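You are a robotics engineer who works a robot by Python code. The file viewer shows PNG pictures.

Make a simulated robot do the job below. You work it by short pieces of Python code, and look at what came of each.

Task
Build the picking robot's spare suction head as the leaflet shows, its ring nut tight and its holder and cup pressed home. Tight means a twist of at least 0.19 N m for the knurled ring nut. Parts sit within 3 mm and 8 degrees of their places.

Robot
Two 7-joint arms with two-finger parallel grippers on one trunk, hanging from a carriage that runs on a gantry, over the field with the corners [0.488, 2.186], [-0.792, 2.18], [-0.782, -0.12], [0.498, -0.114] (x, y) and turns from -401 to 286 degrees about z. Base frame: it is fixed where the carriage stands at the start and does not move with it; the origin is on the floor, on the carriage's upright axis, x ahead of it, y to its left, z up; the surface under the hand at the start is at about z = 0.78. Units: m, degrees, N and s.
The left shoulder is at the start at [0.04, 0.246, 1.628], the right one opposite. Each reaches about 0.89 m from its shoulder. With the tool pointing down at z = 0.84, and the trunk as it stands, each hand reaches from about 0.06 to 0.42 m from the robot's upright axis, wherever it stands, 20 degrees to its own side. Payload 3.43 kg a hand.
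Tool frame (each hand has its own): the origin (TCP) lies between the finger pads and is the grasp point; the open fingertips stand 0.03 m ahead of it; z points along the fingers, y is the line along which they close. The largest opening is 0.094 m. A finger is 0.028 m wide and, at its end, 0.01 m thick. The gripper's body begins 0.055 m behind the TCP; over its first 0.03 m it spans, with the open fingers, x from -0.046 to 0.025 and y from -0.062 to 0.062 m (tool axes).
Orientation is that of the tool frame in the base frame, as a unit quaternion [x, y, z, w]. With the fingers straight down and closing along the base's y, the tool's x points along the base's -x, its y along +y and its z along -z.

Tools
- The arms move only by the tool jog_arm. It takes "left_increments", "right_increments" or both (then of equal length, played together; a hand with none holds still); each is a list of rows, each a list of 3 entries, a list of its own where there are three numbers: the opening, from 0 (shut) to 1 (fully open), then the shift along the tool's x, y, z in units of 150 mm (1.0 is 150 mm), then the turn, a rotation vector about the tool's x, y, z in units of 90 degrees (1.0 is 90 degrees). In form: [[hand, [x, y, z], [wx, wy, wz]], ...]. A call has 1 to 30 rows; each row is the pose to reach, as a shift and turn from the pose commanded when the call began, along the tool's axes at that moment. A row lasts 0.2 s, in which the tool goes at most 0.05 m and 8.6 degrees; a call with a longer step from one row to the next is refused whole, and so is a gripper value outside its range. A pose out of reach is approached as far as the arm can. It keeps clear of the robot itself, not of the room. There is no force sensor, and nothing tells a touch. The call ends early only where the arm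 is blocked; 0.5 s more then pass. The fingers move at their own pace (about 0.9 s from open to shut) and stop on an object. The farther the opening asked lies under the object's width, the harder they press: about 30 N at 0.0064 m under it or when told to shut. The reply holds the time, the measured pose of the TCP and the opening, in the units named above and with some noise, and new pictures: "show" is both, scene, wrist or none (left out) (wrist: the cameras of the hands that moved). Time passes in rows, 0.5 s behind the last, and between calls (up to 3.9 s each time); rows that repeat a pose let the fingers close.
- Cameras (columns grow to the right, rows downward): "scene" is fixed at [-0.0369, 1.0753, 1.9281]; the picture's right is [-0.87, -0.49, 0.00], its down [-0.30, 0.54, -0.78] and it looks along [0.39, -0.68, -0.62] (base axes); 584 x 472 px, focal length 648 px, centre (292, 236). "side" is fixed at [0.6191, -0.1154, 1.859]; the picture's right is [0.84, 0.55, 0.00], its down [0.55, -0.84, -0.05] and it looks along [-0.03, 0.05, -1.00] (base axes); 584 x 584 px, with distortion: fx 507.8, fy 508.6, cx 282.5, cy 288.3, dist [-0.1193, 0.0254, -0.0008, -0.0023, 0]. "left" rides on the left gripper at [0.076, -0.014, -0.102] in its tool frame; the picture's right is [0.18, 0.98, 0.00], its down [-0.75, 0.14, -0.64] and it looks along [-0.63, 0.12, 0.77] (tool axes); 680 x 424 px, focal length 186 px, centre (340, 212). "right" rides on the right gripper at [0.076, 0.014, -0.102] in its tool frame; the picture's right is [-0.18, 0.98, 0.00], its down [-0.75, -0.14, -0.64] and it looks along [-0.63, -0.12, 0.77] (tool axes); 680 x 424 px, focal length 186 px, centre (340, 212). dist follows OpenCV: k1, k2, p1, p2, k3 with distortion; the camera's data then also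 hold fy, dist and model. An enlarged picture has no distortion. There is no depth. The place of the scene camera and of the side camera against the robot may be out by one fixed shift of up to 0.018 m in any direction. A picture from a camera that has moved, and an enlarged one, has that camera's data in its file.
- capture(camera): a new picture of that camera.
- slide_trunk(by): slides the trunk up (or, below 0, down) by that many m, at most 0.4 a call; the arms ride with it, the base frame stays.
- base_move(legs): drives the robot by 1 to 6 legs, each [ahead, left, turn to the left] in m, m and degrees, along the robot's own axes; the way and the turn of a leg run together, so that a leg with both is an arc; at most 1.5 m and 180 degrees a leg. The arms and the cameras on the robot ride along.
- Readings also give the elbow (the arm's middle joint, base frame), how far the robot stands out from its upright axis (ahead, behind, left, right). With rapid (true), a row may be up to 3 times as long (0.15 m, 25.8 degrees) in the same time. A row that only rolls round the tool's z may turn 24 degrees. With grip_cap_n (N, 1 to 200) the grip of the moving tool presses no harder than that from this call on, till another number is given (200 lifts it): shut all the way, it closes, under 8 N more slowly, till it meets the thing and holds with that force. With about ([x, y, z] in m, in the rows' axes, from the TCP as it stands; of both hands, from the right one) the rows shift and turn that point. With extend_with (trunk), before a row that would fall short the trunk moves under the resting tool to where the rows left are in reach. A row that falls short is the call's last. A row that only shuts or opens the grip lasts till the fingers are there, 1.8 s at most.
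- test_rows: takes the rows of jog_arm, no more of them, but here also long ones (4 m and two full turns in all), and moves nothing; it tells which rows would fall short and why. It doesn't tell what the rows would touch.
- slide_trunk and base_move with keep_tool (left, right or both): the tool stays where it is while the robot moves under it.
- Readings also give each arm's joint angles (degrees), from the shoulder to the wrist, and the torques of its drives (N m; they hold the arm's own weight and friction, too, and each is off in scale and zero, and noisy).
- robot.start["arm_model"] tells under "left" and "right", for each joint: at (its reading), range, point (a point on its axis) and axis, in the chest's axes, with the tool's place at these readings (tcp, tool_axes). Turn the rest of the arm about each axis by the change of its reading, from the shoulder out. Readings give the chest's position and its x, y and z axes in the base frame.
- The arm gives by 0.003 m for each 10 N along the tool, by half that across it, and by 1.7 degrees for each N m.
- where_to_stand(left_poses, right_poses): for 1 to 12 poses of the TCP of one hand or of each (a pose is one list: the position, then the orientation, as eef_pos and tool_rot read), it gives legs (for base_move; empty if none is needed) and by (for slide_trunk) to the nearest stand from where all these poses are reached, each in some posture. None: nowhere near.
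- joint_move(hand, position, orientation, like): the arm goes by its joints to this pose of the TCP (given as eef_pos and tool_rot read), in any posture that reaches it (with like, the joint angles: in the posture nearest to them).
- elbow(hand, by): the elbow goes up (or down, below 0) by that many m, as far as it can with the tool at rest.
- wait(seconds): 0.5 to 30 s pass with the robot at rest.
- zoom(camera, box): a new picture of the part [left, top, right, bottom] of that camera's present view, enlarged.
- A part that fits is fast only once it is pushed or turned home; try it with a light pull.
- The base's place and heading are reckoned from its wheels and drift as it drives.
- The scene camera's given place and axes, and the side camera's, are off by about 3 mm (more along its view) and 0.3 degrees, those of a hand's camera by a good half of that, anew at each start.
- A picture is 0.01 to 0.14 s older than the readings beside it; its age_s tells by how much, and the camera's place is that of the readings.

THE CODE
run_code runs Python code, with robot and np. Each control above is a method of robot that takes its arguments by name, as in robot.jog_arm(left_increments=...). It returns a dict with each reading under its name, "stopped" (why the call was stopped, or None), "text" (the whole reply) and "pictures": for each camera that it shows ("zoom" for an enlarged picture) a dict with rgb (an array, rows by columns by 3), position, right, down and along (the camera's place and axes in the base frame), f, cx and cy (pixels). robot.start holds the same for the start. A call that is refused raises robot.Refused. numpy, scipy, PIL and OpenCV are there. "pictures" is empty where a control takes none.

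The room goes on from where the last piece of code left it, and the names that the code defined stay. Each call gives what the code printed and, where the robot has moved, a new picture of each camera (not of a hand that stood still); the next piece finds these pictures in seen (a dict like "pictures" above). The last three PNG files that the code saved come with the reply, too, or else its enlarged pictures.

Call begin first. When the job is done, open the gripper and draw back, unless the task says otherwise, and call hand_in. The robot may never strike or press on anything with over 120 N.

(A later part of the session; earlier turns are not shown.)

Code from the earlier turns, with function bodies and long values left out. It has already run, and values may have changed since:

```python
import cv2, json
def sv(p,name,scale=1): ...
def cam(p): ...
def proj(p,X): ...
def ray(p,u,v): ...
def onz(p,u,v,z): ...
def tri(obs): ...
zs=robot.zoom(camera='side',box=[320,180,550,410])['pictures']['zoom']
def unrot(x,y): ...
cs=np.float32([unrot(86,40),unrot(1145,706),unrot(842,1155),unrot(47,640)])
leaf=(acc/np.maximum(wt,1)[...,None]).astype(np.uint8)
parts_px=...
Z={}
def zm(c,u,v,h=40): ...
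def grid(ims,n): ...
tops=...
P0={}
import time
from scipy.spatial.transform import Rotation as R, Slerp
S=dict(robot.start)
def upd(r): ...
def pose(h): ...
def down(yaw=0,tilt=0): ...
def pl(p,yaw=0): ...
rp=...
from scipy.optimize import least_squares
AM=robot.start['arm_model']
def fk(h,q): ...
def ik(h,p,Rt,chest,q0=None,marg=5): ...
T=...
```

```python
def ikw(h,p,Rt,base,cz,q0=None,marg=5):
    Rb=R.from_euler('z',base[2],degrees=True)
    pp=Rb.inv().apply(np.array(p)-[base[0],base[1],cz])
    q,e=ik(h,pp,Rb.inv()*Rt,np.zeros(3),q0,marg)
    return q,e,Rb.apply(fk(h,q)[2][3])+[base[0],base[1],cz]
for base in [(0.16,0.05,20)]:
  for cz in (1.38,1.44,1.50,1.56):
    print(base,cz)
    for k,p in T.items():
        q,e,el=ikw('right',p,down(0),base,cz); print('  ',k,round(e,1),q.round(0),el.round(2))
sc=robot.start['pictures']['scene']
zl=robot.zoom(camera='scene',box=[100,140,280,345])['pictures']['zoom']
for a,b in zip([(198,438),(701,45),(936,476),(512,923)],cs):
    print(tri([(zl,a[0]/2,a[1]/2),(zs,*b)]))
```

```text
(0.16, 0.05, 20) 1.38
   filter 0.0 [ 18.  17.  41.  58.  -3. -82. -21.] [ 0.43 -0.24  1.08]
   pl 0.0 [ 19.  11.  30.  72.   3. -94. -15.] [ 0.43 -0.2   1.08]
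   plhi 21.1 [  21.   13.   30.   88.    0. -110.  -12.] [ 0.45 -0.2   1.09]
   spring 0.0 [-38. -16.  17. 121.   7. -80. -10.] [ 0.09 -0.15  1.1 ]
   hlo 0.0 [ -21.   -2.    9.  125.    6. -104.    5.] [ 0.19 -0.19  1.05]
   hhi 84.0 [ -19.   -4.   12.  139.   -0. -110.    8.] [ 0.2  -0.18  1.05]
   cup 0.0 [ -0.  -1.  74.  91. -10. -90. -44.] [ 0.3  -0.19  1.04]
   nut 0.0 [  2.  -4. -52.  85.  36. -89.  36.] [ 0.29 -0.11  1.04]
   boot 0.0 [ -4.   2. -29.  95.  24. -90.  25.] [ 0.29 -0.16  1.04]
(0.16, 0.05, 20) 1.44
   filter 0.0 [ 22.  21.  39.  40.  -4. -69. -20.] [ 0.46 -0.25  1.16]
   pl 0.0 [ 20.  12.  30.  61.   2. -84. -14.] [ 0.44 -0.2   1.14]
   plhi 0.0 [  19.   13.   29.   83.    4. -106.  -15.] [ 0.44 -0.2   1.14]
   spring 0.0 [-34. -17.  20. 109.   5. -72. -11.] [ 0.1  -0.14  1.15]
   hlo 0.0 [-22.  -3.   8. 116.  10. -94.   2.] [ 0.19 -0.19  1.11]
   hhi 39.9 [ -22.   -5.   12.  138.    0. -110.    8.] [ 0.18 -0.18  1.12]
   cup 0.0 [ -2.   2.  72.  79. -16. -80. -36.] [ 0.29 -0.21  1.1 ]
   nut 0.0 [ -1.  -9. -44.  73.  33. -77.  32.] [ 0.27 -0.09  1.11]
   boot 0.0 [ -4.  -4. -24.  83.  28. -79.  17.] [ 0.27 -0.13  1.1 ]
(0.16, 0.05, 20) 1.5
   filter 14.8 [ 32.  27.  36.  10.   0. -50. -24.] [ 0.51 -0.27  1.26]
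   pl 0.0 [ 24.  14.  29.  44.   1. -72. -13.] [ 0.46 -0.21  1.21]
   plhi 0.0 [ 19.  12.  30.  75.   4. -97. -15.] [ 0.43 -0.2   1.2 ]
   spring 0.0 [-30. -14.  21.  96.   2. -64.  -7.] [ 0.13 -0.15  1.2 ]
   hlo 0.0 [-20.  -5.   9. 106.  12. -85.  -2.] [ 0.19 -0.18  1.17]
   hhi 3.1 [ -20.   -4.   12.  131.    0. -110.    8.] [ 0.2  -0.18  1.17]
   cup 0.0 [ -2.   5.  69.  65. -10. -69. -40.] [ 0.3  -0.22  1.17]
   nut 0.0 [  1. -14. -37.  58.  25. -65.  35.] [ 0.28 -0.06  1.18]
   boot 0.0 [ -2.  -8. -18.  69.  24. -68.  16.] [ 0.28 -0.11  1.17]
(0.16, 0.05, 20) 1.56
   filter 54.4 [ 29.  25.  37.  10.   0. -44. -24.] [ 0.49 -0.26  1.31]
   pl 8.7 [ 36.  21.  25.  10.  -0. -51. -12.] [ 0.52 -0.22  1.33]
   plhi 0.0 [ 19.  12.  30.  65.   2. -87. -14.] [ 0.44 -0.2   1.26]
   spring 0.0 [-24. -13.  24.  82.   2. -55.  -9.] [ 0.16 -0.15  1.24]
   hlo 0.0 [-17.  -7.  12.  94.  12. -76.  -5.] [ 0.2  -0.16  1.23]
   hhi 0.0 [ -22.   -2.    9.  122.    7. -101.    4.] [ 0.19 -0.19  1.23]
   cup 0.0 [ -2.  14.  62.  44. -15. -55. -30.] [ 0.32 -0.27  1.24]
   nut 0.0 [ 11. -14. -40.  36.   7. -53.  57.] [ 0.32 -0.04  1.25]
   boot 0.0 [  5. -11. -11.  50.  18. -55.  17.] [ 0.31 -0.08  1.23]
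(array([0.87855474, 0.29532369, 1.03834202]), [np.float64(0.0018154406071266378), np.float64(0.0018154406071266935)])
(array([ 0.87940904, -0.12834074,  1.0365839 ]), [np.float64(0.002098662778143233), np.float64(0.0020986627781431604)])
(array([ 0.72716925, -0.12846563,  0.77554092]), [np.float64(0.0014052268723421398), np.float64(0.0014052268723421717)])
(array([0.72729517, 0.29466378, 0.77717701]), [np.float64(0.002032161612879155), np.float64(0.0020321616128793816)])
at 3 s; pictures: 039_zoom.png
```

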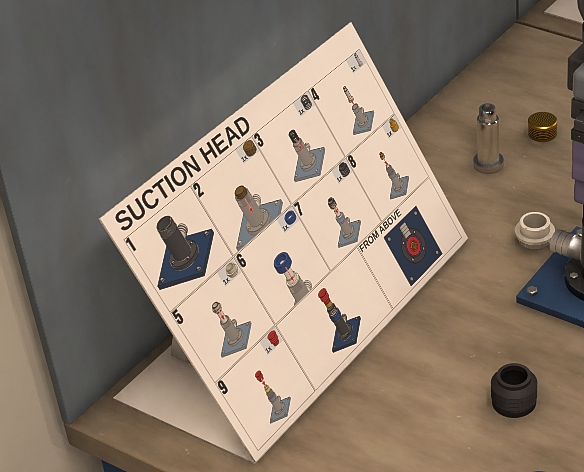

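```python
CMD={};GRIP={'left':1.0,'right':1.0}
def sync(h=None):
    for k in ([h] if h else ['left','right']): CMD[k]=pose(k)
sync()
def mkrows(h,wps):
    p0,R0=CMD[h];rows=[]
    for g,p,Rr in wps:
        rows.append([float(g),[float(x) for x in R0.inv().apply(np.asarray(p)-p0)/0.15],[float(x) for x in (R0.inv()*Rr).as_rotvec()/(np.pi/2)]])
    return rows
def jog(h,wps,**kw):
    r=None
    for i in range(0,len(wps),30):
        w=wps[i:i+30]
        r=upd(robot.jog_arm(**{h+'_increments':mkrows(h,w)},**kw))
        GRIP[h]=w[-1][0]
        if r.get('stopped'):
            print(r['text']); sync(h); raise RuntimeError('stopped')
        CMD[h]=(np.asarray(w[-1][1],float),w[-1][2])
    return r
def path(p0,R0,p1,R1,g,step=0.03,astep=7,ease=True):
    p0=np.asarray(p0,float);p1=np.asarray(p1,float)
    d=np.linalg.norm(p1-p0);a=np.degrees((R0.inv()*R1).magnitude())
    n=max(1,int(np.ceil(max(d/step,a/astep)*(1.5 if ease else 1)-1e-6)))
    sl=Slerp([0,1],R.concatenate([R0,R1]))
    ts=np.arange(1,n+1)/n
    if ease: ts=3*ts**2-2*ts**3
    return [(g,p0+(p1-p0)*t,sl(min(t,1.0))) for t in ts]
def move(h,p,Rr=None,step=0.04,astep=8,ease=True,g=None,**kw):
    Rr=CMD[h][1] if Rr is None else Rr
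    return jog(h,path(*CMD[h],p,Rr,GRIP[h] if g is None else g,step,astep,ease),**kw)
def rel(h,d,**kw): return move(h,CMD[h][0]+np.array(d,float),**kw)
def st(h='right'):
    p,Rr=pose(h)
    print(h,'p',p.round(4),'err mm',((p-CMD[h][0])*1000).round(2),'rot err',np.degrees((Rr*CMD[h][1].inv()).as_rotvec()).round(2),'w',S[h+'_grip_width'],'cz',S['chest position'][2],'\n   q',S[h+'_joint angles'],'tq',S[h+'_joint torques'])
move('left',[0.30,0.30,1.09]); st('left')
move('left',[0.12,0.34,1.03]); st('left')
r=move('right',[0.30,-0.33,1.143]); st(); print(r['text'])
```

```text
left p [0.2999 0.2999 1.0908] err mm [-0.1 -0.1  0.8] rot err [0. 0. 0.] w 0.0941 cz 1.628 
   q [-20.9, -5.9, 14.1, 113.4, -10.1, -91.7, -5.2] tq [3.26, 0.29, -2.23, 11.17, 0.04, -0.15, 0.13]
left p [0.1177 0.3393 1.032 ] err mm [-2.3 -0.7  2. ] rot err [0. 0. 0.] w 0.0941 cz 1.6277 
   q [-44.9, -4.6, 26.3, 114.5, -40.7, -66.3, 16.0] tq [-5.42, 1.16, -0.06, 9.51, -0.04, -0.23, 0.08]
right p [ 0.2995 -0.3289  1.1422] err mm [-0.5  1.1 -0.8] rot err [ 0.   -0.11  0.  ] w 0.0939 cz 1.6282 
   q [-20.4, 2.1, 7.1, 119.8, 24.5, -100.7, -30.1] tq [2.69, 2.59, 0.8, 6.35, -0.04, -0.13, -0.04]
time: 10.2
left_eef_pos: [0.1172, 0.3388, 1.0321]
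left_tool_rot: [0.0, 1.0, -0.001, 0.0]
left_grip_width: 0.0941
left_joint angles: [-45.0, -4.5, 26.1, 114.5, -40.4, -66.2, 16.0]
left_joint torques: [-6.29, 1.23, -0.63, 9.98, 0.07, -0.1, 0.07]
left_elbow: [-0.179, 0.2313, 1.3697]
right_eef_pos: [0.2995, -0.3289, 1.1422]
right_tool_rot: [0.0, 1.0, 0.0, 0.001]
right_grip_width: 0.0939
right_joint angles: [-20.4, 2.1, 7.1, 119.8, 24.5, -100.7, -30.1]
right_joint torques: [2.69, 2.59, 0.8, 6.35, -0.04, -0.13, -0.04]
right_elbow: [-0.0486, -0.2635, 1.2993]
right joints allow a turn about the tool's z of: [220.0, -140.0]
trunk travel left (down, up): [-0.781, 0.0]
robot x, y, heading: [-0.0002, 0.0011, -0.0]
stands out: [0.353, 0.258, 0.409, 0.391]
chest position: [-0.0009, 0.001, 1.6282]
chest axes: [[1.0, 0.0, -0.0001], [0.0, 1.0, 0.0], [0.0001, 0.0, 1.0]]
at 10 s; pictures: scene, right, left, side
```

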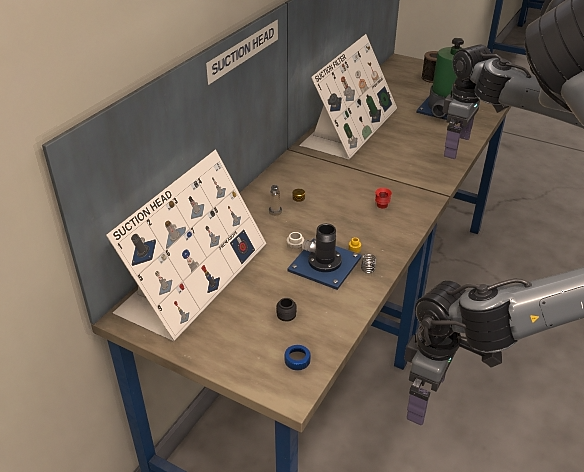

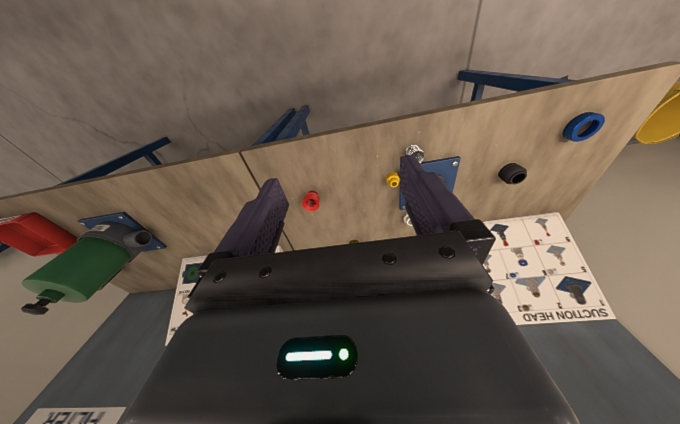

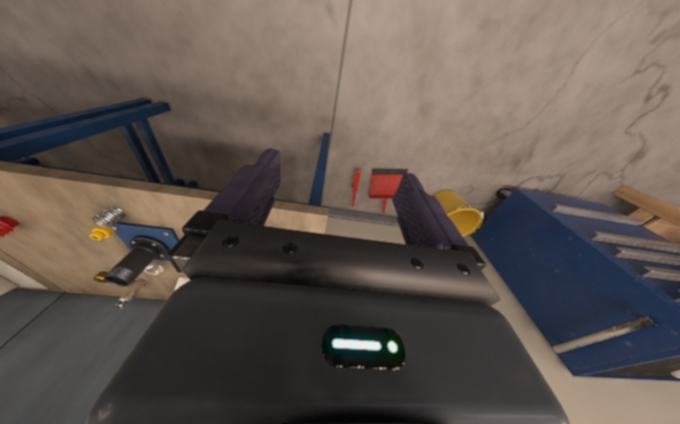

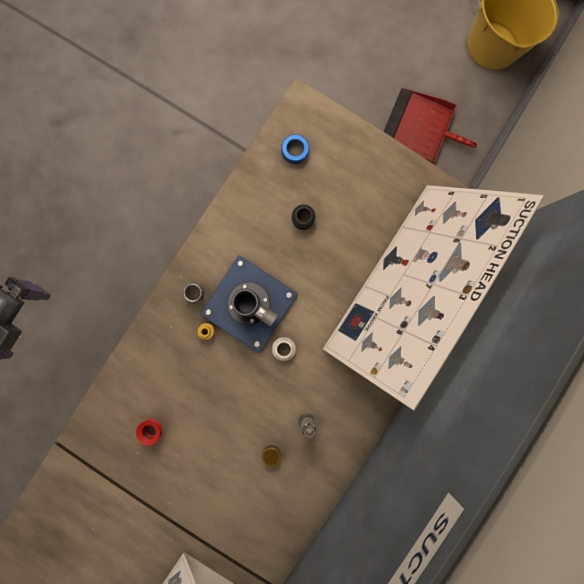

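```python
for k,(a,b) in parts_px.items():
    Z[k]=(zm('scene',*a,h=39),zm('side',*b,h=48))
r=upd(robot.base_move(legs=[[0,0.04,0],[0.17,0,0],[0,0,20]])); print(r['text']); sync()
```

```text
time: 13.3
left_eef_pos: [0.162, 0.3986, 1.031]
left_tool_rot: [-0.172, 0.985, 0.0, 0.0]
left_grip_width: 0.0941
left_joint angles: [-45.0, -4.5, 26.1, 114.5, -40.4, -66.2, 16.0]
left_joint torques: [-5.9, 1.19, -0.57, 9.83, 0.02, -0.25, 0.11]
left_elbow: [-0.0818, 0.1975, 1.3722]
right_eef_pos: [0.5616, -0.1667, 1.1427]
right_tool_rot: [-0.173, 0.985, 0.0, 0.0]
right_grip_width: 0.0939
right_joint angles: [-20.3, 2.2, 7.1, 119.7, 24.5, -100.8, -30.1]
right_joint torques: [2.13, 2.55, 0.68, 6.82, 0.04, 0.08, -0.02]
right_elbow: [0.2109, -0.2222, 1.2984]
trunk travel left (down, up): [-0.781, 0.0]
robot x, y, heading: [0.1652, 0.0383, 19.9]
stands out: [0.354, 0.258, 0.409, 0.392]
chest position: [0.167, 0.0399, 1.6272]
chest axes: [[0.9402, 0.3406, 0.0001], [-0.3406, 0.9402, 0.0], [-0.0001, 0.0, 1.0]]
at 13 s; pictures: scene, right, left, side, 059_zoom.png, 060_zoom.png, 061_zoom.png
```

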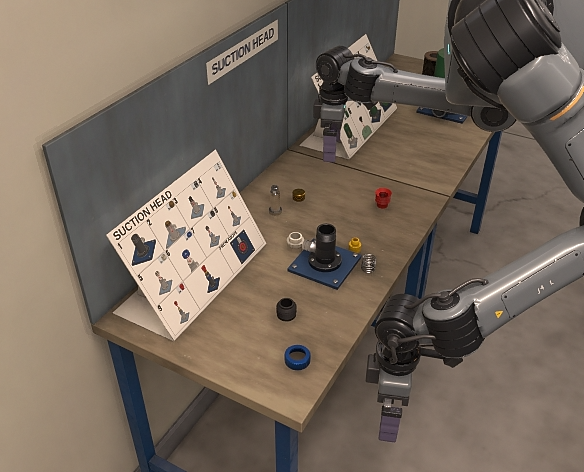

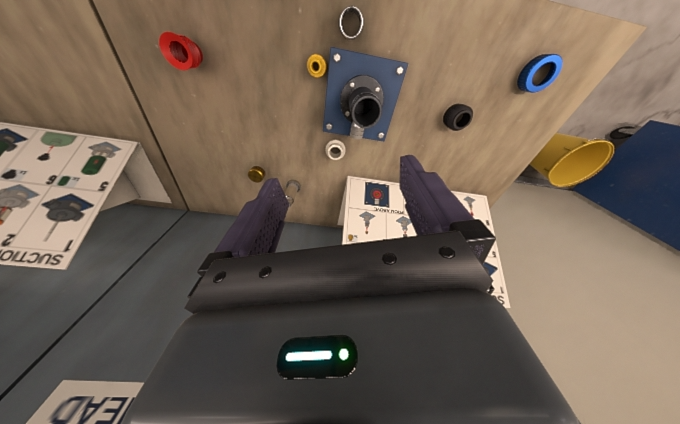

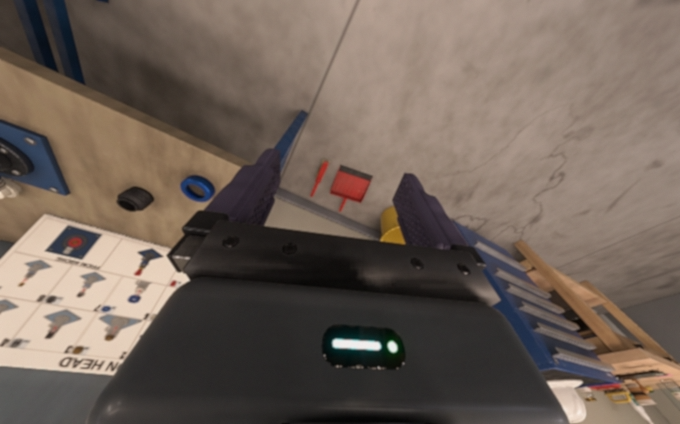

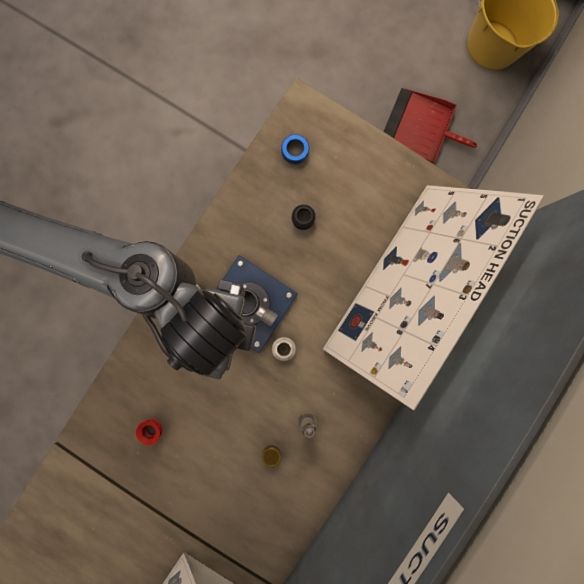

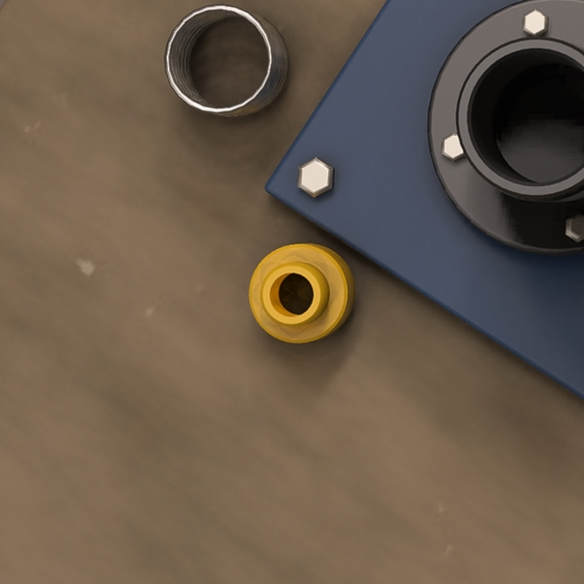

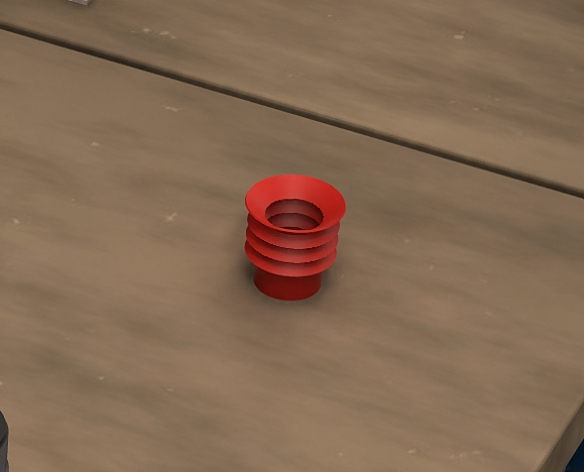

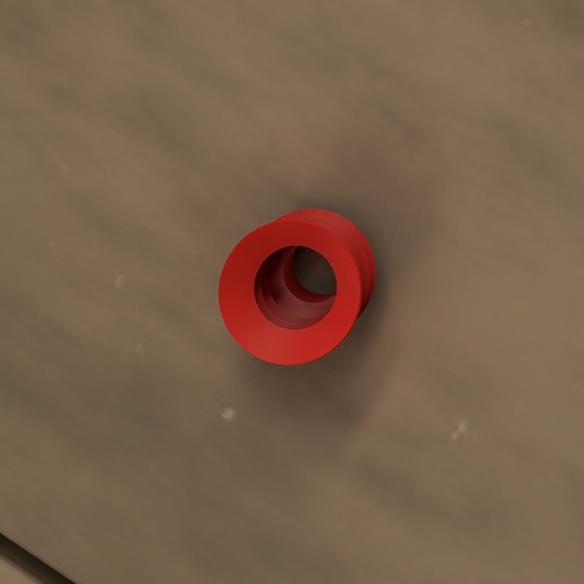

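```python
def trunk(by,keep=None):
    r=upd(robot.slide_trunk(by=by,**({'keep_tool':keep} if keep else {})))
    for h in ('left','right'):
        if keep not in (h,'both'): CMD[h]=(CMD[h][0]+[0,0,by],CMD[h][1])
    return r
r=trunk(-0.13); st()
move('right',[0.555,-0.135,0.99],down(0)); st()
def hz(X,half=0.04,c='right',base=None):
    "zoom on a world point"
    b=base or robot.capture(camera=c)['pictures'][c]
    u,v=proj(b,X); d=(np.asarray(X)-b['position'])@b['along']
    if c=='side':
        x=(u-b['cx'])/b['f'];y=(v-b['cy'])/b['f'];r2=x*x+y*y;k=1-0.1193*r2+0.0254*r2*r2;u=b['cx']+b['f']*x*k;v=b['cy']+b['f']*y*k
    H=b['rgb'].shape[0]
    return zm(c,u,v,h=min(H/2,max(H/12,half/d*b['f'])))
t=time.time(); z=hz(P0['housing']+[0,0,-0.03],0.09); print(time.time()-t,cam(z)); sv(z,'a.png',1.5)
print(cam(robot.capture(camera='right')['pictures']['right']))
```

```text
STOPPED: the arm was blocked; the commanded pose is now the measured one
right p [ 0.5619 -0.1658  1.1276] err mm [  0.3   0.9 114.9] rot err [0. 0. 0.] w 0.0939 cz 1.6139 
   q [-20.3, 2.1, 7.1, 119.6, 24.9, -100.6, -30.5] tq [1.91, 3.75, 0.31, 6.7, -0.01, -0.09, 0.09]
right p [ 0.5568 -0.1349  1.1039] err mm [1.800e+00 1.000e-01 1.139e+02] rot err [-0.34  0.11 -0.11] w 0.0939 cz 1.6141 
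   q [-20.1, 4.6, -1.2, 116.3, 31.9, -97.3, -9.0] tq [2.05, 1.98, 0.85, 6.55, 0.04, 0.06, -0.03]
1.6981215476989746 {'position': array([ 0.4788, -0.1203,  1.2057]), 'right': array([ 0.1865,  0.9824, -0.0033]), 'down': array([ 0.7544, -0.1411,  0.6411]), 'along': array([ 0.6294, -0.122 , -0.7675]), 'f': 721.3, 'cx': 338.1, 'cy': 610.3, 'age_s': 0.039}
{'position': array([ 0.4788, -0.1203,  1.2057]), 'right': array([ 0.1865,  0.9824, -0.0033]), 'down': array([ 0.7544, -0.1411,  0.6411]), 'along': array([ 0.6294, -0.122 , -0.7675]), 'f': 185.6, 'cx': 340.0, 'cy': 212.0, 'age_s': 0.039}
at 16 s; pictures: scene, right, left, side, a.png
```

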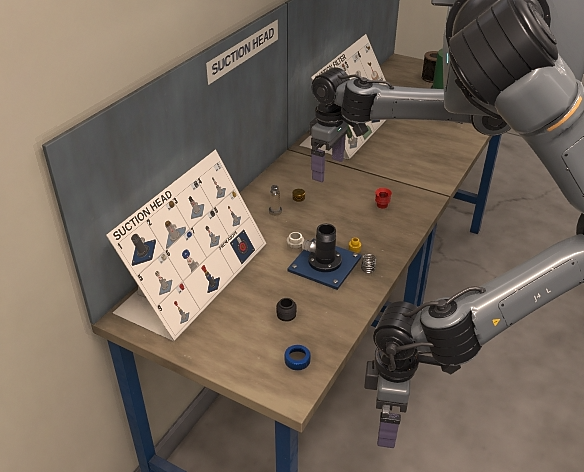

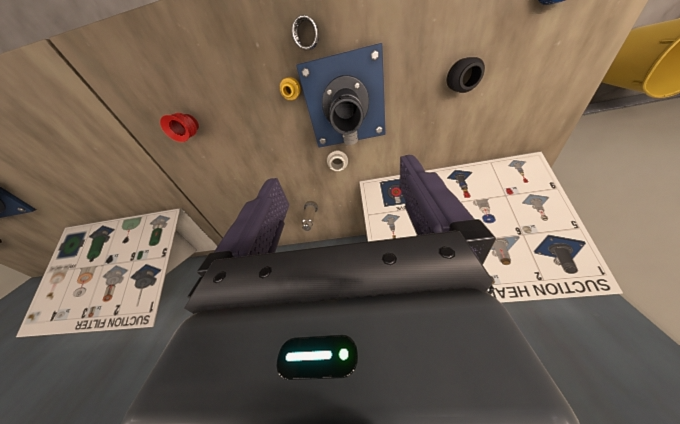

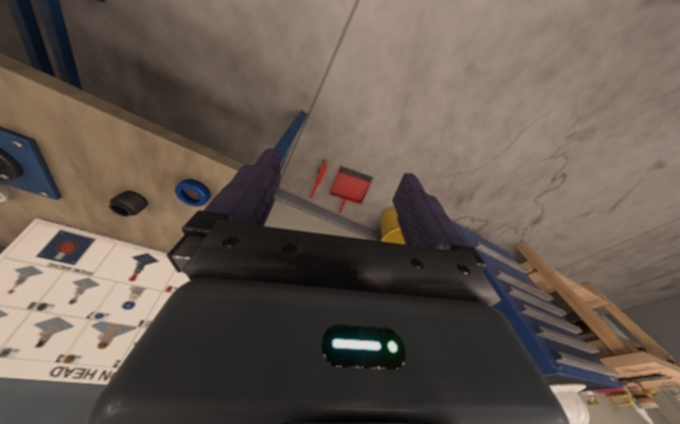

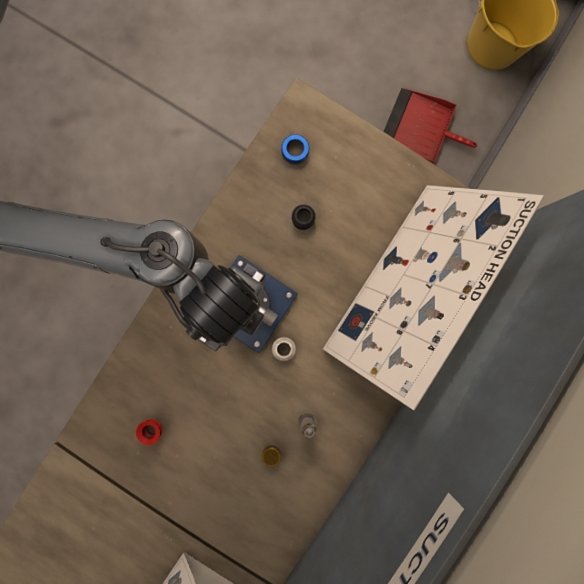

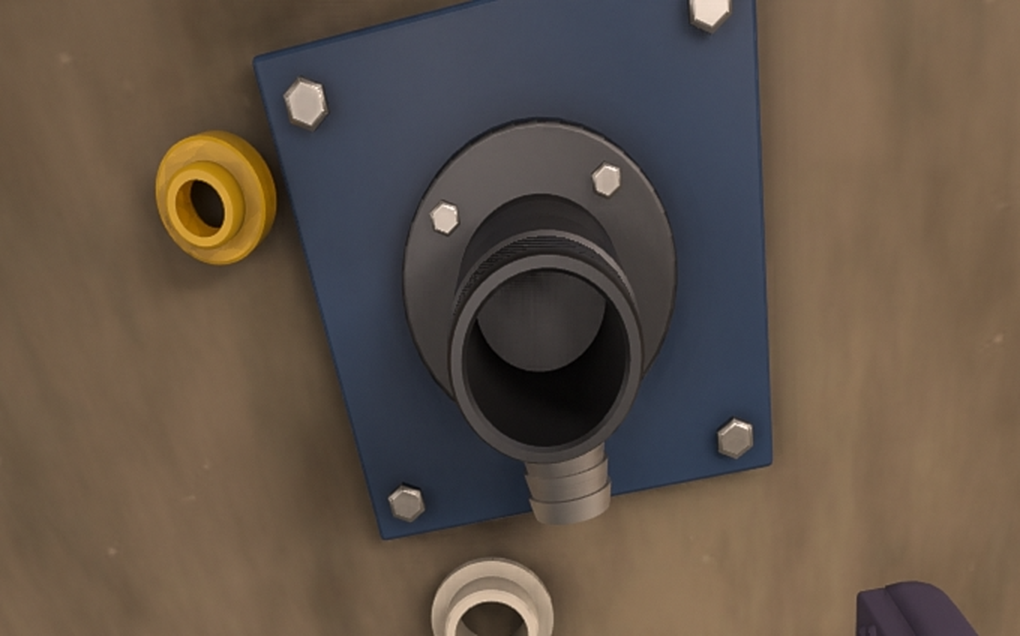

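```python
print(r['text']); r2=upd(robot.wait(seconds=0.5)); print(r2['text']); sync()
z=robot.zoom(camera='scene',box=[330,0,584,472])['pictures']['zoom']; sv(z,'a.png',1.5)
```

```text
time: 15.2
left_eef_pos: [0.1614, 0.3996, 1.0145]
left_tool_rot: [-0.172, 0.985, 0.0, 0.0]
left_grip_width: 0.0941
left_joint angles: [-44.9, -4.3, 25.9, 114.2, -40.0, -66.1, 15.7]
left_joint torques: [-5.73, 0.64, -0.3, 10.08, -0.14, -0.24, 0.13]
left_elbow: [-0.0832, 0.2019, 1.3499]
right_eef_pos: [0.5619, -0.1658, 1.1276]
right_tool_rot: [-0.173, 0.985, 0.0, 0.0]
right_grip_width: 0.0939
right_joint angles: [-20.3, 2.1, 7.1, 119.6, 24.9, -100.6, -30.5]
right_joint torques: [1.91, 3.75, 0.31, 6.7, -0.01, -0.09, 0.09]
right_elbow: [0.2134, -0.224, 1.2836]
trunk travel left (down, up): [-0.766, 0.015]
robot x, y, heading: [0.1653, 0.0383, 19.9]
stands out: [0.354, 0.258, 0.409, 0.392]
chest position: [0.1676, 0.041, 1.6139]
chest axes: [[0.9401, 0.3409, 0.0], [-0.3409, 0.9401, 0.0], [0.0, 0.0, 1.0]]
stopped: the arm was blocked; the commanded pose is now the measured one
time: 16.9
left_eef_pos: [0.1613, 0.3995, 1.0147]
left_tool_rot: [-0.172, 0.985, 0.0, 0.0]
left_grip_width: 0.0941
left_joint angles: [-44.9, -4.3, 25.9, 114.2, -39.9, -66.1, 15.7]
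left_joint torques: [-5.65, 0.91, -0.26, 9.53, -0.03, -0.19, 0.11]
left_elbow: [-0.0805, 0.2002, 1.3551]
right_eef_pos: [0.5568, -0.1353, 1.104]
right_tool_rot: [0.0, 1.0, -0.002, -0.001]
right_grip_width: 0.0939
right_joint angles: [-20.1, 4.6, -1.0, 116.3, 31.9, -97.3, -9.2]
right_joint torques: [2.38, 1.89, 0.59, 6.56, -0.01, 0.03, -0.02]
right_elbow: [0.2164, -0.2323, 1.2872]
trunk travel left (down, up): [-0.766, 0.015]
robot x, y, heading: [0.1652, 0.0383, 19.9]
stands out: [0.358, 0.258, 0.409, 0.361]
chest position: [0.1674, 0.041, 1.6141]
chest axes: [[0.9401, 0.3409, 0.0], [-0.3409, 0.9401, 0.0], [0.0, 0.0, 1.0]]
at 17 s; pictures: scene, side, a.png
```

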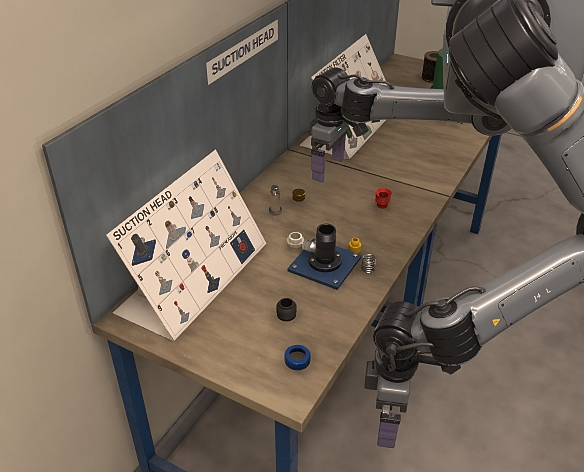

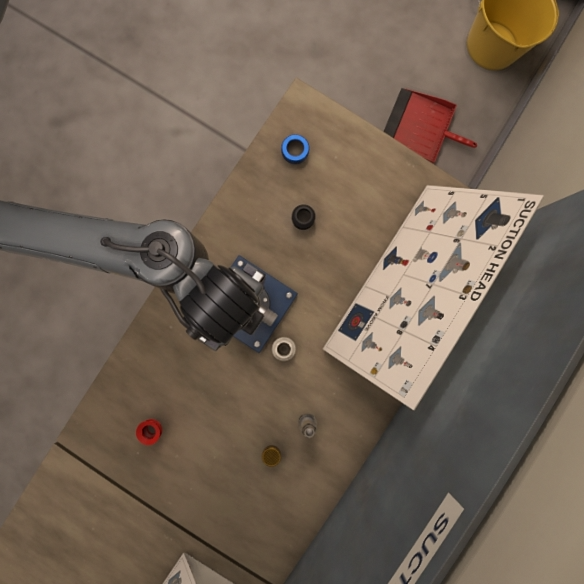

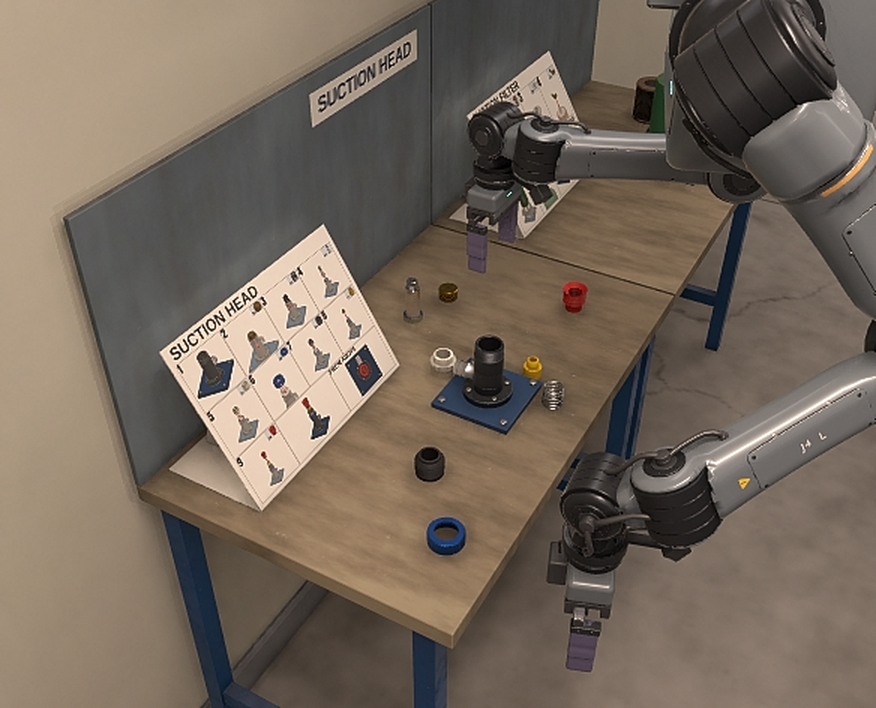

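```python
r=move('left',CMD['left'][0],down(150),astep=20); st('left'); print([l for l in r['text'].split('\n') if 'allow' in l])
sv(robot.capture(camera='left')['pictures']['left'],'a.png',1.5)
```

```text
left p [0.1628 0.3992 1.0145] err mm [ 1.5 -0.3 -0.2] rot err [-0.  -0.   0.2] w 0.0941 cz 1.6142 
   q [-43.1, -10.6, 29.2, 114.4, -35.4, -68.1, 135.2] tq [-5.34, 0.81, -0.52, 10.33, 0.05, -0.21, 0.08]
["left joints allow a turn about the tool's z of: [360.0, 0.0]"]
at 19 s; pictures: scene, left, side, a.png
```

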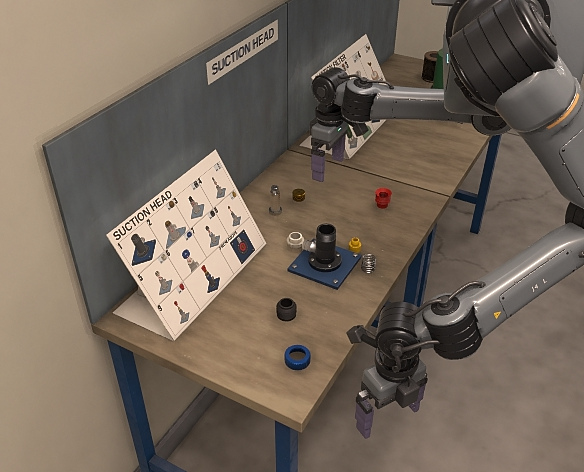

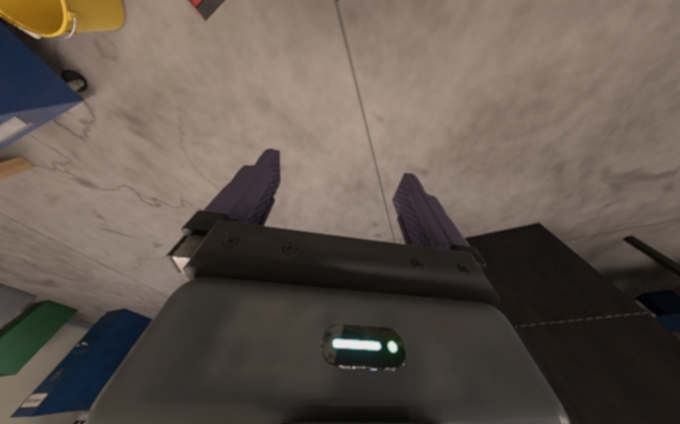

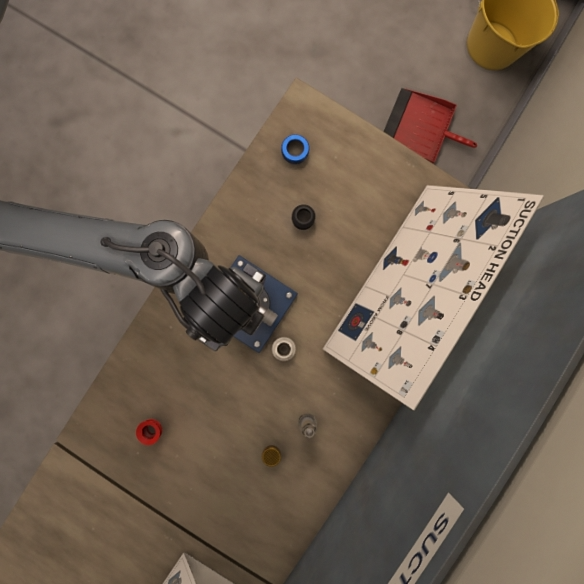

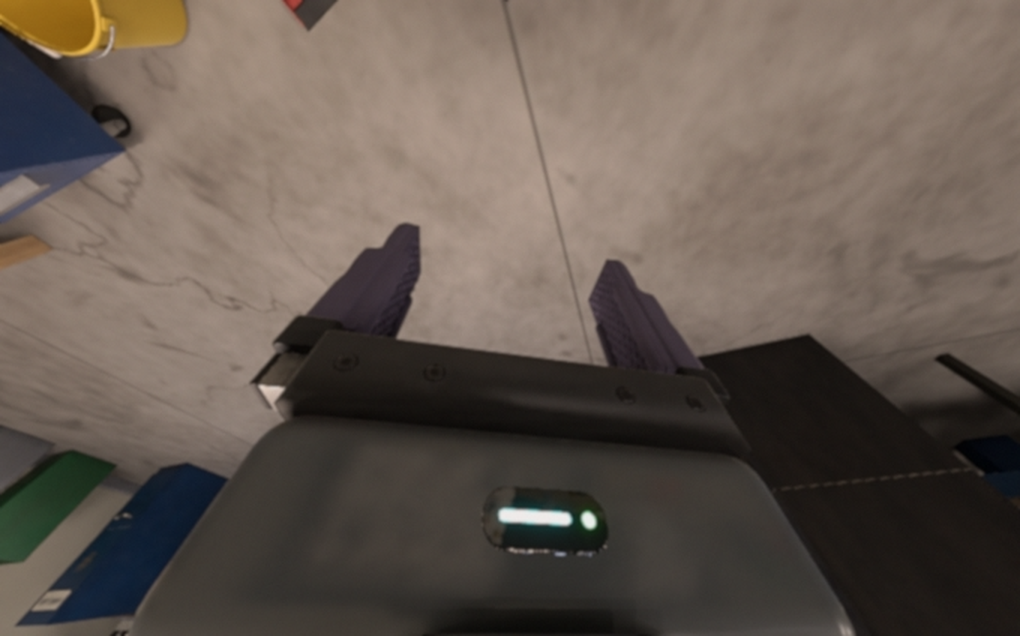

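```python
pa=robot.capture(camera='left')['pictures']['left']
print(onz(pa,540,224,0))
r=move('left',[0.20,0.42,1.06],down(185),astep=8); st('left')
pb=robot.capture(camera='left')['pictures']['left']
print(proj(pb,onz(pa,540,224,0)))
sv(pb,'a.png',1.5)
```

```text
[-1.32970512 -0.85378077  0.        ]
left p [0.1859 0.4138 1.0437] err mm [-14.1  -6.2 -16.3] rot err [ -0.1   -0.23 -13.83] w 0.0941 cz 1.6141 
   q [-36.9, -11.6, 35.6, 117.2, -54.4, -74.1, 169.3] tq [-3.16, 0.32, -0.85, 10.67, -0.19, -0.19, 0.11]
[457.21005485 262.2759397 ]
at 21 s; pictures: scene, left, side, a.png
```

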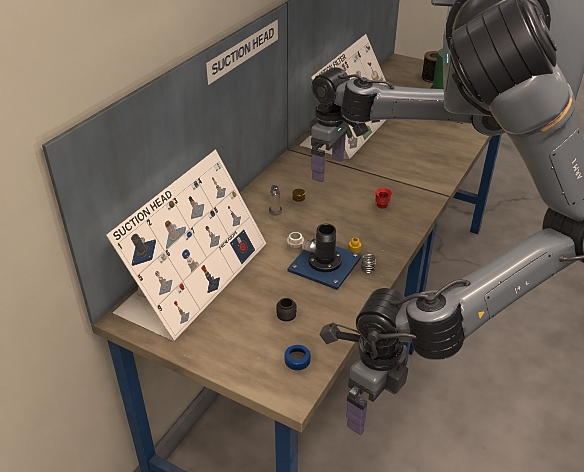

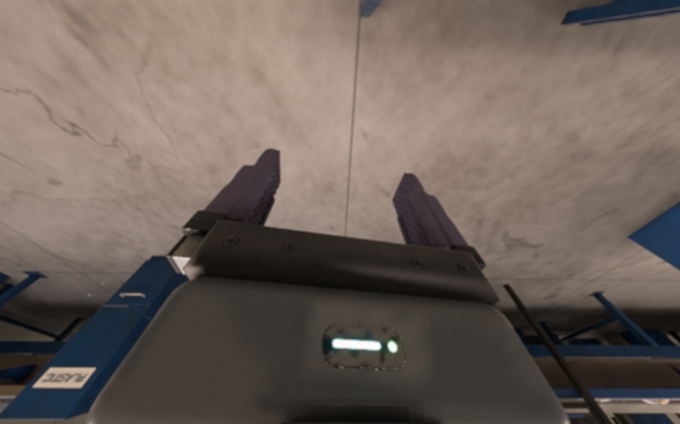

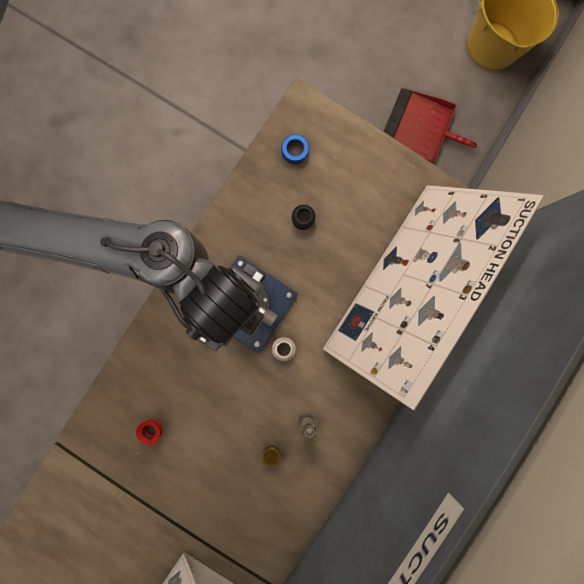

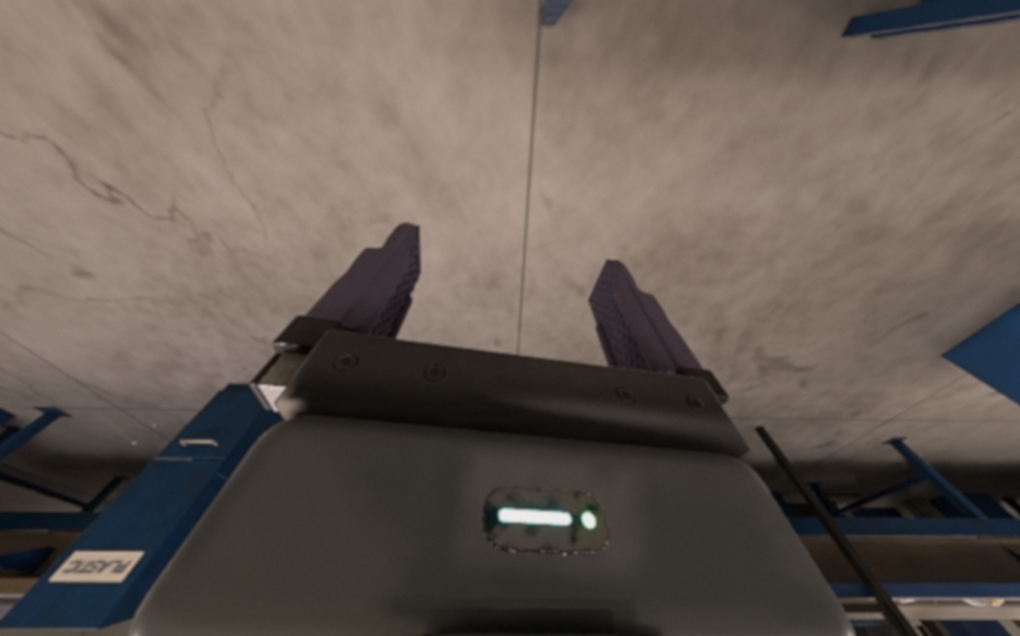

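```python
print([ (k,v) for k,v in r.items() if k not in robot.start or k=='stopped']); print(r['text'][-600:])
sync('left')
move('left',[0.19,0.42,1.04],down(90),astep=8); move('left',[0.19,0.42,1.04],down(20),astep=20); st('left')
def trunk(by,keep=None):
    r=upd(robot.slide_trunk(by=by,**({'keep_tool':keep} if keep else {})))
    if r.get('stopped'): sync(); raise RuntimeError(r['stopped'])
    for h in ('left','right'):
        if keep not in (h,'both'): CMD[h]=(CMD[h][0]+[0,0,by],CMD[h][1])
    return r
r=trunk(-0.03); st(); st('left'); print(S['time'])
```

```text
[('stopped', None), ('left hand out of reach, approached as far as the arm can', "row 5 (row 5: the arm would meet the robot's body; short by 0.013 m and 7.0 degrees)"), ("left joints allow a turn about the tool's z of", [360.0, 0.0])]
d 7.0 degrees)
right_eef_pos: [0.5559, -0.1364, 1.1042]
right_tool_rot: [0.0, 1.0, -0.002, -0.001]
right_grip_width: 0.0939
right_joint angles: [-20.1, 4.5, -1.0, 116.3, 31.9, -97.3, -9.3]
right_joint torques: [2.49, 2.31, 0.56, 6.39, 0.01, 0.01, 0.01]
right_elbow: [0.2128, -0.2319, 1.2834]
left joints allow a turn about the tool's z of: [360.0, 0.0]
trunk travel left (down, up): [-0.766, 0.015]
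robot x, y, heading: [0.1652, 0.0383, 19.9]
stands out: [0.358, 0.222, 0.418, 0.362]
chest position: [0.1674, 0.041, 1.6141]
chest axes: [[0.9401, 0.3409, 0.0], [-0.3409, 0.9401, 0.0], [0.0, 0.0, 1.0]]
left p [0.1887 0.4182 1.0389] err mm [-1.3 -1.8 -1.1] rot err [0.17 0.38 0.15] w 0.0941 cz 1.6119 
   q [-43.1, 37.4, 3.3, 116.1, -55.6, -54.4, 75.0] tq [-1.91, 5.64, 1.29, 8.47, -0.19, -0.08, 0.03]
STOPPED: the arm was blocked; the commanded pose is now the measured one
Traceback (most recent call last):
  File "code15", line 10, in <module>
    r=trunk(-0.03); st(); st('left'); print(S['time'])
  File "code15", line 6, in trunk
    if r.get('stopped'): sync(); raise RuntimeError(r['stopped'])
                                 ^^^^^^^^^^^^^^^^^^^^^^^^^^^^^^^^
RuntimeError: the arm was blocked; the commanded pose is now the measured one
at 28 s; pictures: scene, left, side
```

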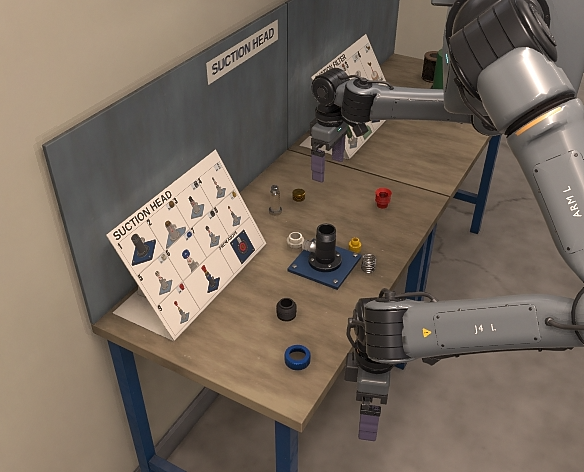

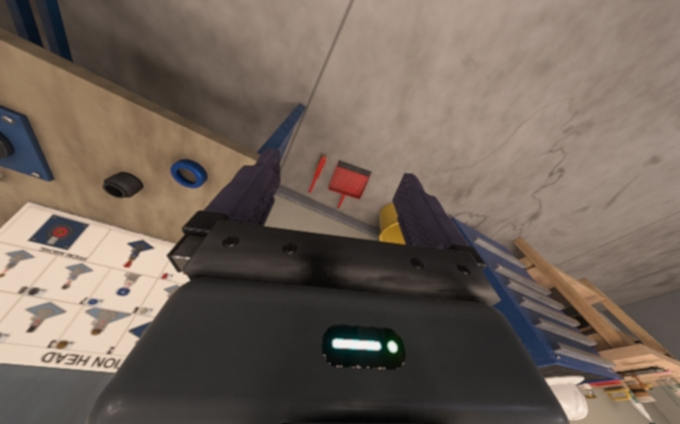

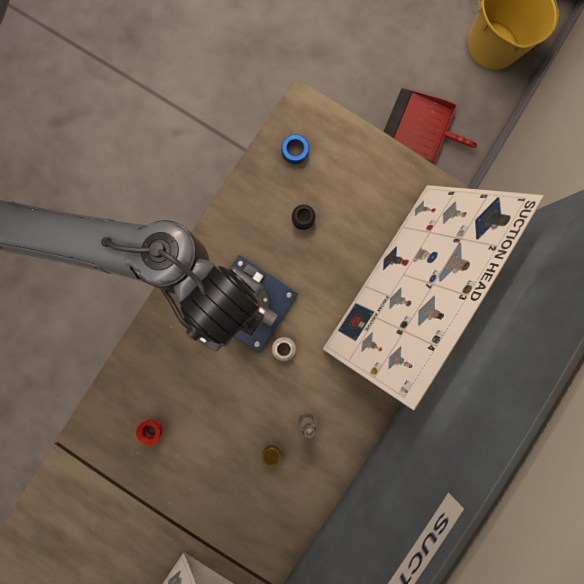

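```python
for k,v in S.items():
    if k not in('pictures','text','arm_model'): print(k,v)
r=upd(robot.wait(seconds=2)); print(r['text'])
```

```text
stopped the arm was blocked; the commanded pose is now the measured one
time 28.3
left_eef_pos [0.1891, 0.4186, 1.0378]
left_tool_rot [-0.175, 0.985, 0.002, -0.002]
left_grip_width 0.0941
left_joint angles [-42.9, 37.6, 2.9, 115.7, -54.9, -54.3, 74.7]
left_joint torques [-2.56, 5.4, 1.41, 8.42, -0.06, -0.14, 0.1]
left_elbow [-0.0989, 0.4253, 1.397]
right_eef_pos [0.5548, -0.1373, 1.1037]
right_tool_rot [0.0, 1.0, -0.002, -0.001]
right_grip_width 0.0939
right_joint angles [-20.1, 4.4, -0.9, 116.2, 32.0, -97.1, -9.5]
right_joint torques [1.94, 2.73, 0.53, 6.84, 0.0, 0.0, 0.08]
right_elbow [0.2147, -0.2283, 1.2828]
trunk travel left (down, up) [-0.766, 0.015]
robot x, y, heading [0.1654, 0.0383, 19.9]
stands out [0.358, 0.196, 0.531, 0.362]
chest position [0.167, 0.04, 1.613]
chest axes [[0.9401, 0.3409, 0.0], [-0.3409, 0.9401, 0.0], [0.0, 0.0, 1.0]]
left joints allow a turn about the tool's z of [270.0, -140.0]
right joints allow a turn about the tool's z of [200.0, -180.0]
left hand out of reach, approached as far as the arm can row 5 (row 5: the arm would meet the robot's body; short by 0.013 m and 7.0 degrees)
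time: 30.3
left_eef_pos: [0.1889, 0.4187, 1.0379]
left_tool_rot: [-0.175, 0.985, 0.002, -0.002]
left_grip_width: 0.0941
left_joint angles: [-42.9, 37.6, 2.9, 115.7, -54.9, -54.2, 74.7]
left_joint torques: [-2.25, 5.21, 1.27, 7.87, -0.06, -0.17, 0.07]
left_elbow: [-0.0996, 0.4309, 1.3965]
right_eef_pos: [0.5546, -0.1372, 1.1039]
right_tool_rot: [0.0, 1.0, -0.002, -0.001]
right_grip_width: 0.0939
right_joint angles: [-20.1, 4.4, -0.9, 116.2, 32.0, -97.1, -9.5]
right_joint torques: [2.26, 2.16, 0.42, 6.63, 0.01, 0.03, 0.02]
right_elbow: [0.2145, -0.232, 1.2832]
trunk travel left (down, up): [-0.766, 0.015]
robot x, y, heading: [0.1652, 0.0383, 19.9]
stands out: [0.358, 0.196, 0.531, 0.362]
chest position: [0.1668, 0.04, 1.6133]
chest axes: [[0.9401, 0.3409, 0.0], [-0.3409, 0.9401, 0.0], [0.0, 0.0, 1.0]]
at 30 s; pictures: scene, side
```

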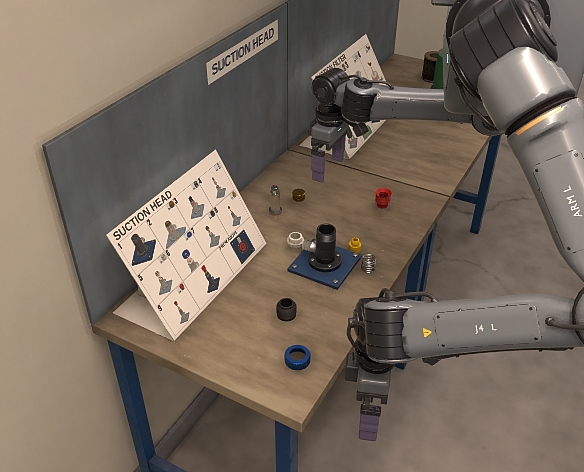

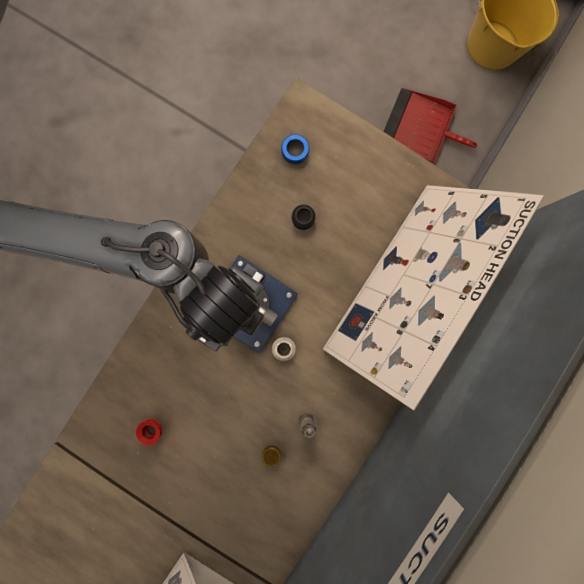

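```python
def jog(h,wps,**kw):
    r=None
    for i in range(0,len(wps),30):
        w=wps[i:i+30]
        r=upd(robot.jog_arm(**{h+'_increments':mkrows(h,w)},**kw))
        GRIP[h]=w[-1][0]
        short=[(k,v) for k,v in r.items() if 'out of reach' in k]
        if r.get('stopped') or short:
            sync(h); raise RuntimeError(str((r.get('stopped'),short)))
        CMD[h]=(np.asarray(w[-1][1],float),w[-1][2])
    return r
def test(h,wps): return robot.test_rows(**{h+'_increments':mkrows(h,wps)})['text']
sync()
print(down(0,-90).as_matrix().round(2))
for p,Rr in [([0.42,0.25,1.32],down(-40,-110)),([0.40,0.30,1.35],down(-50,-120))]:
    print(Rr.as_matrix().round(2)[:,2],test('left',[(1,np.array([0.33,0.36,1.15]),down(0,-50)),(1,np.array(p),Rr)]))
```

```text
[[-0.  0.  1.]
 [ 0.  1.  0.]
 [-1.  0. -0.]]
[ 0.72 -0.6   0.34] every row is in reach
[ 0.56 -0.66  0.5 ] every row is in reach
at 30 s; pictures: scene, side
```

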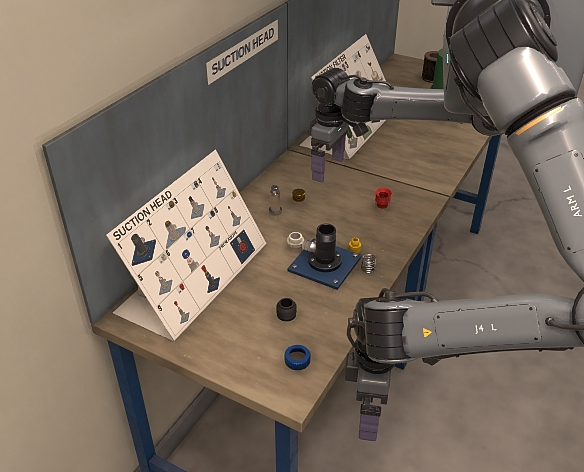

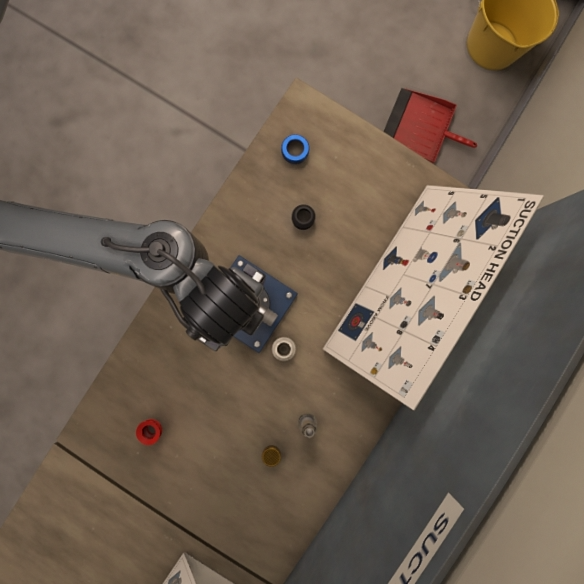

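```python
move('left',[0.33,0.36,1.15],down(0,-50)); move('left',[0.40,0.30,1.35],down(-50,-120)); st('left')
sv(robot.capture(camera='left')['pictures']['left'],'a.png',1.5)
```

```text
left p [0.402  0.301  1.3509] err mm [2.  1.  0.9] rot err [0.06 0.06 0.13] w 0.0941 cz 1.6133 
   q [-27.3, 43.5, -11.5, 116.1, -20.0, 58.1, 27.4] tq [2.91, 5.83, 2.19, 10.26, 0.92, 0.53, 0.03]
at 36 s; pictures: scene, left, side, a.png
```

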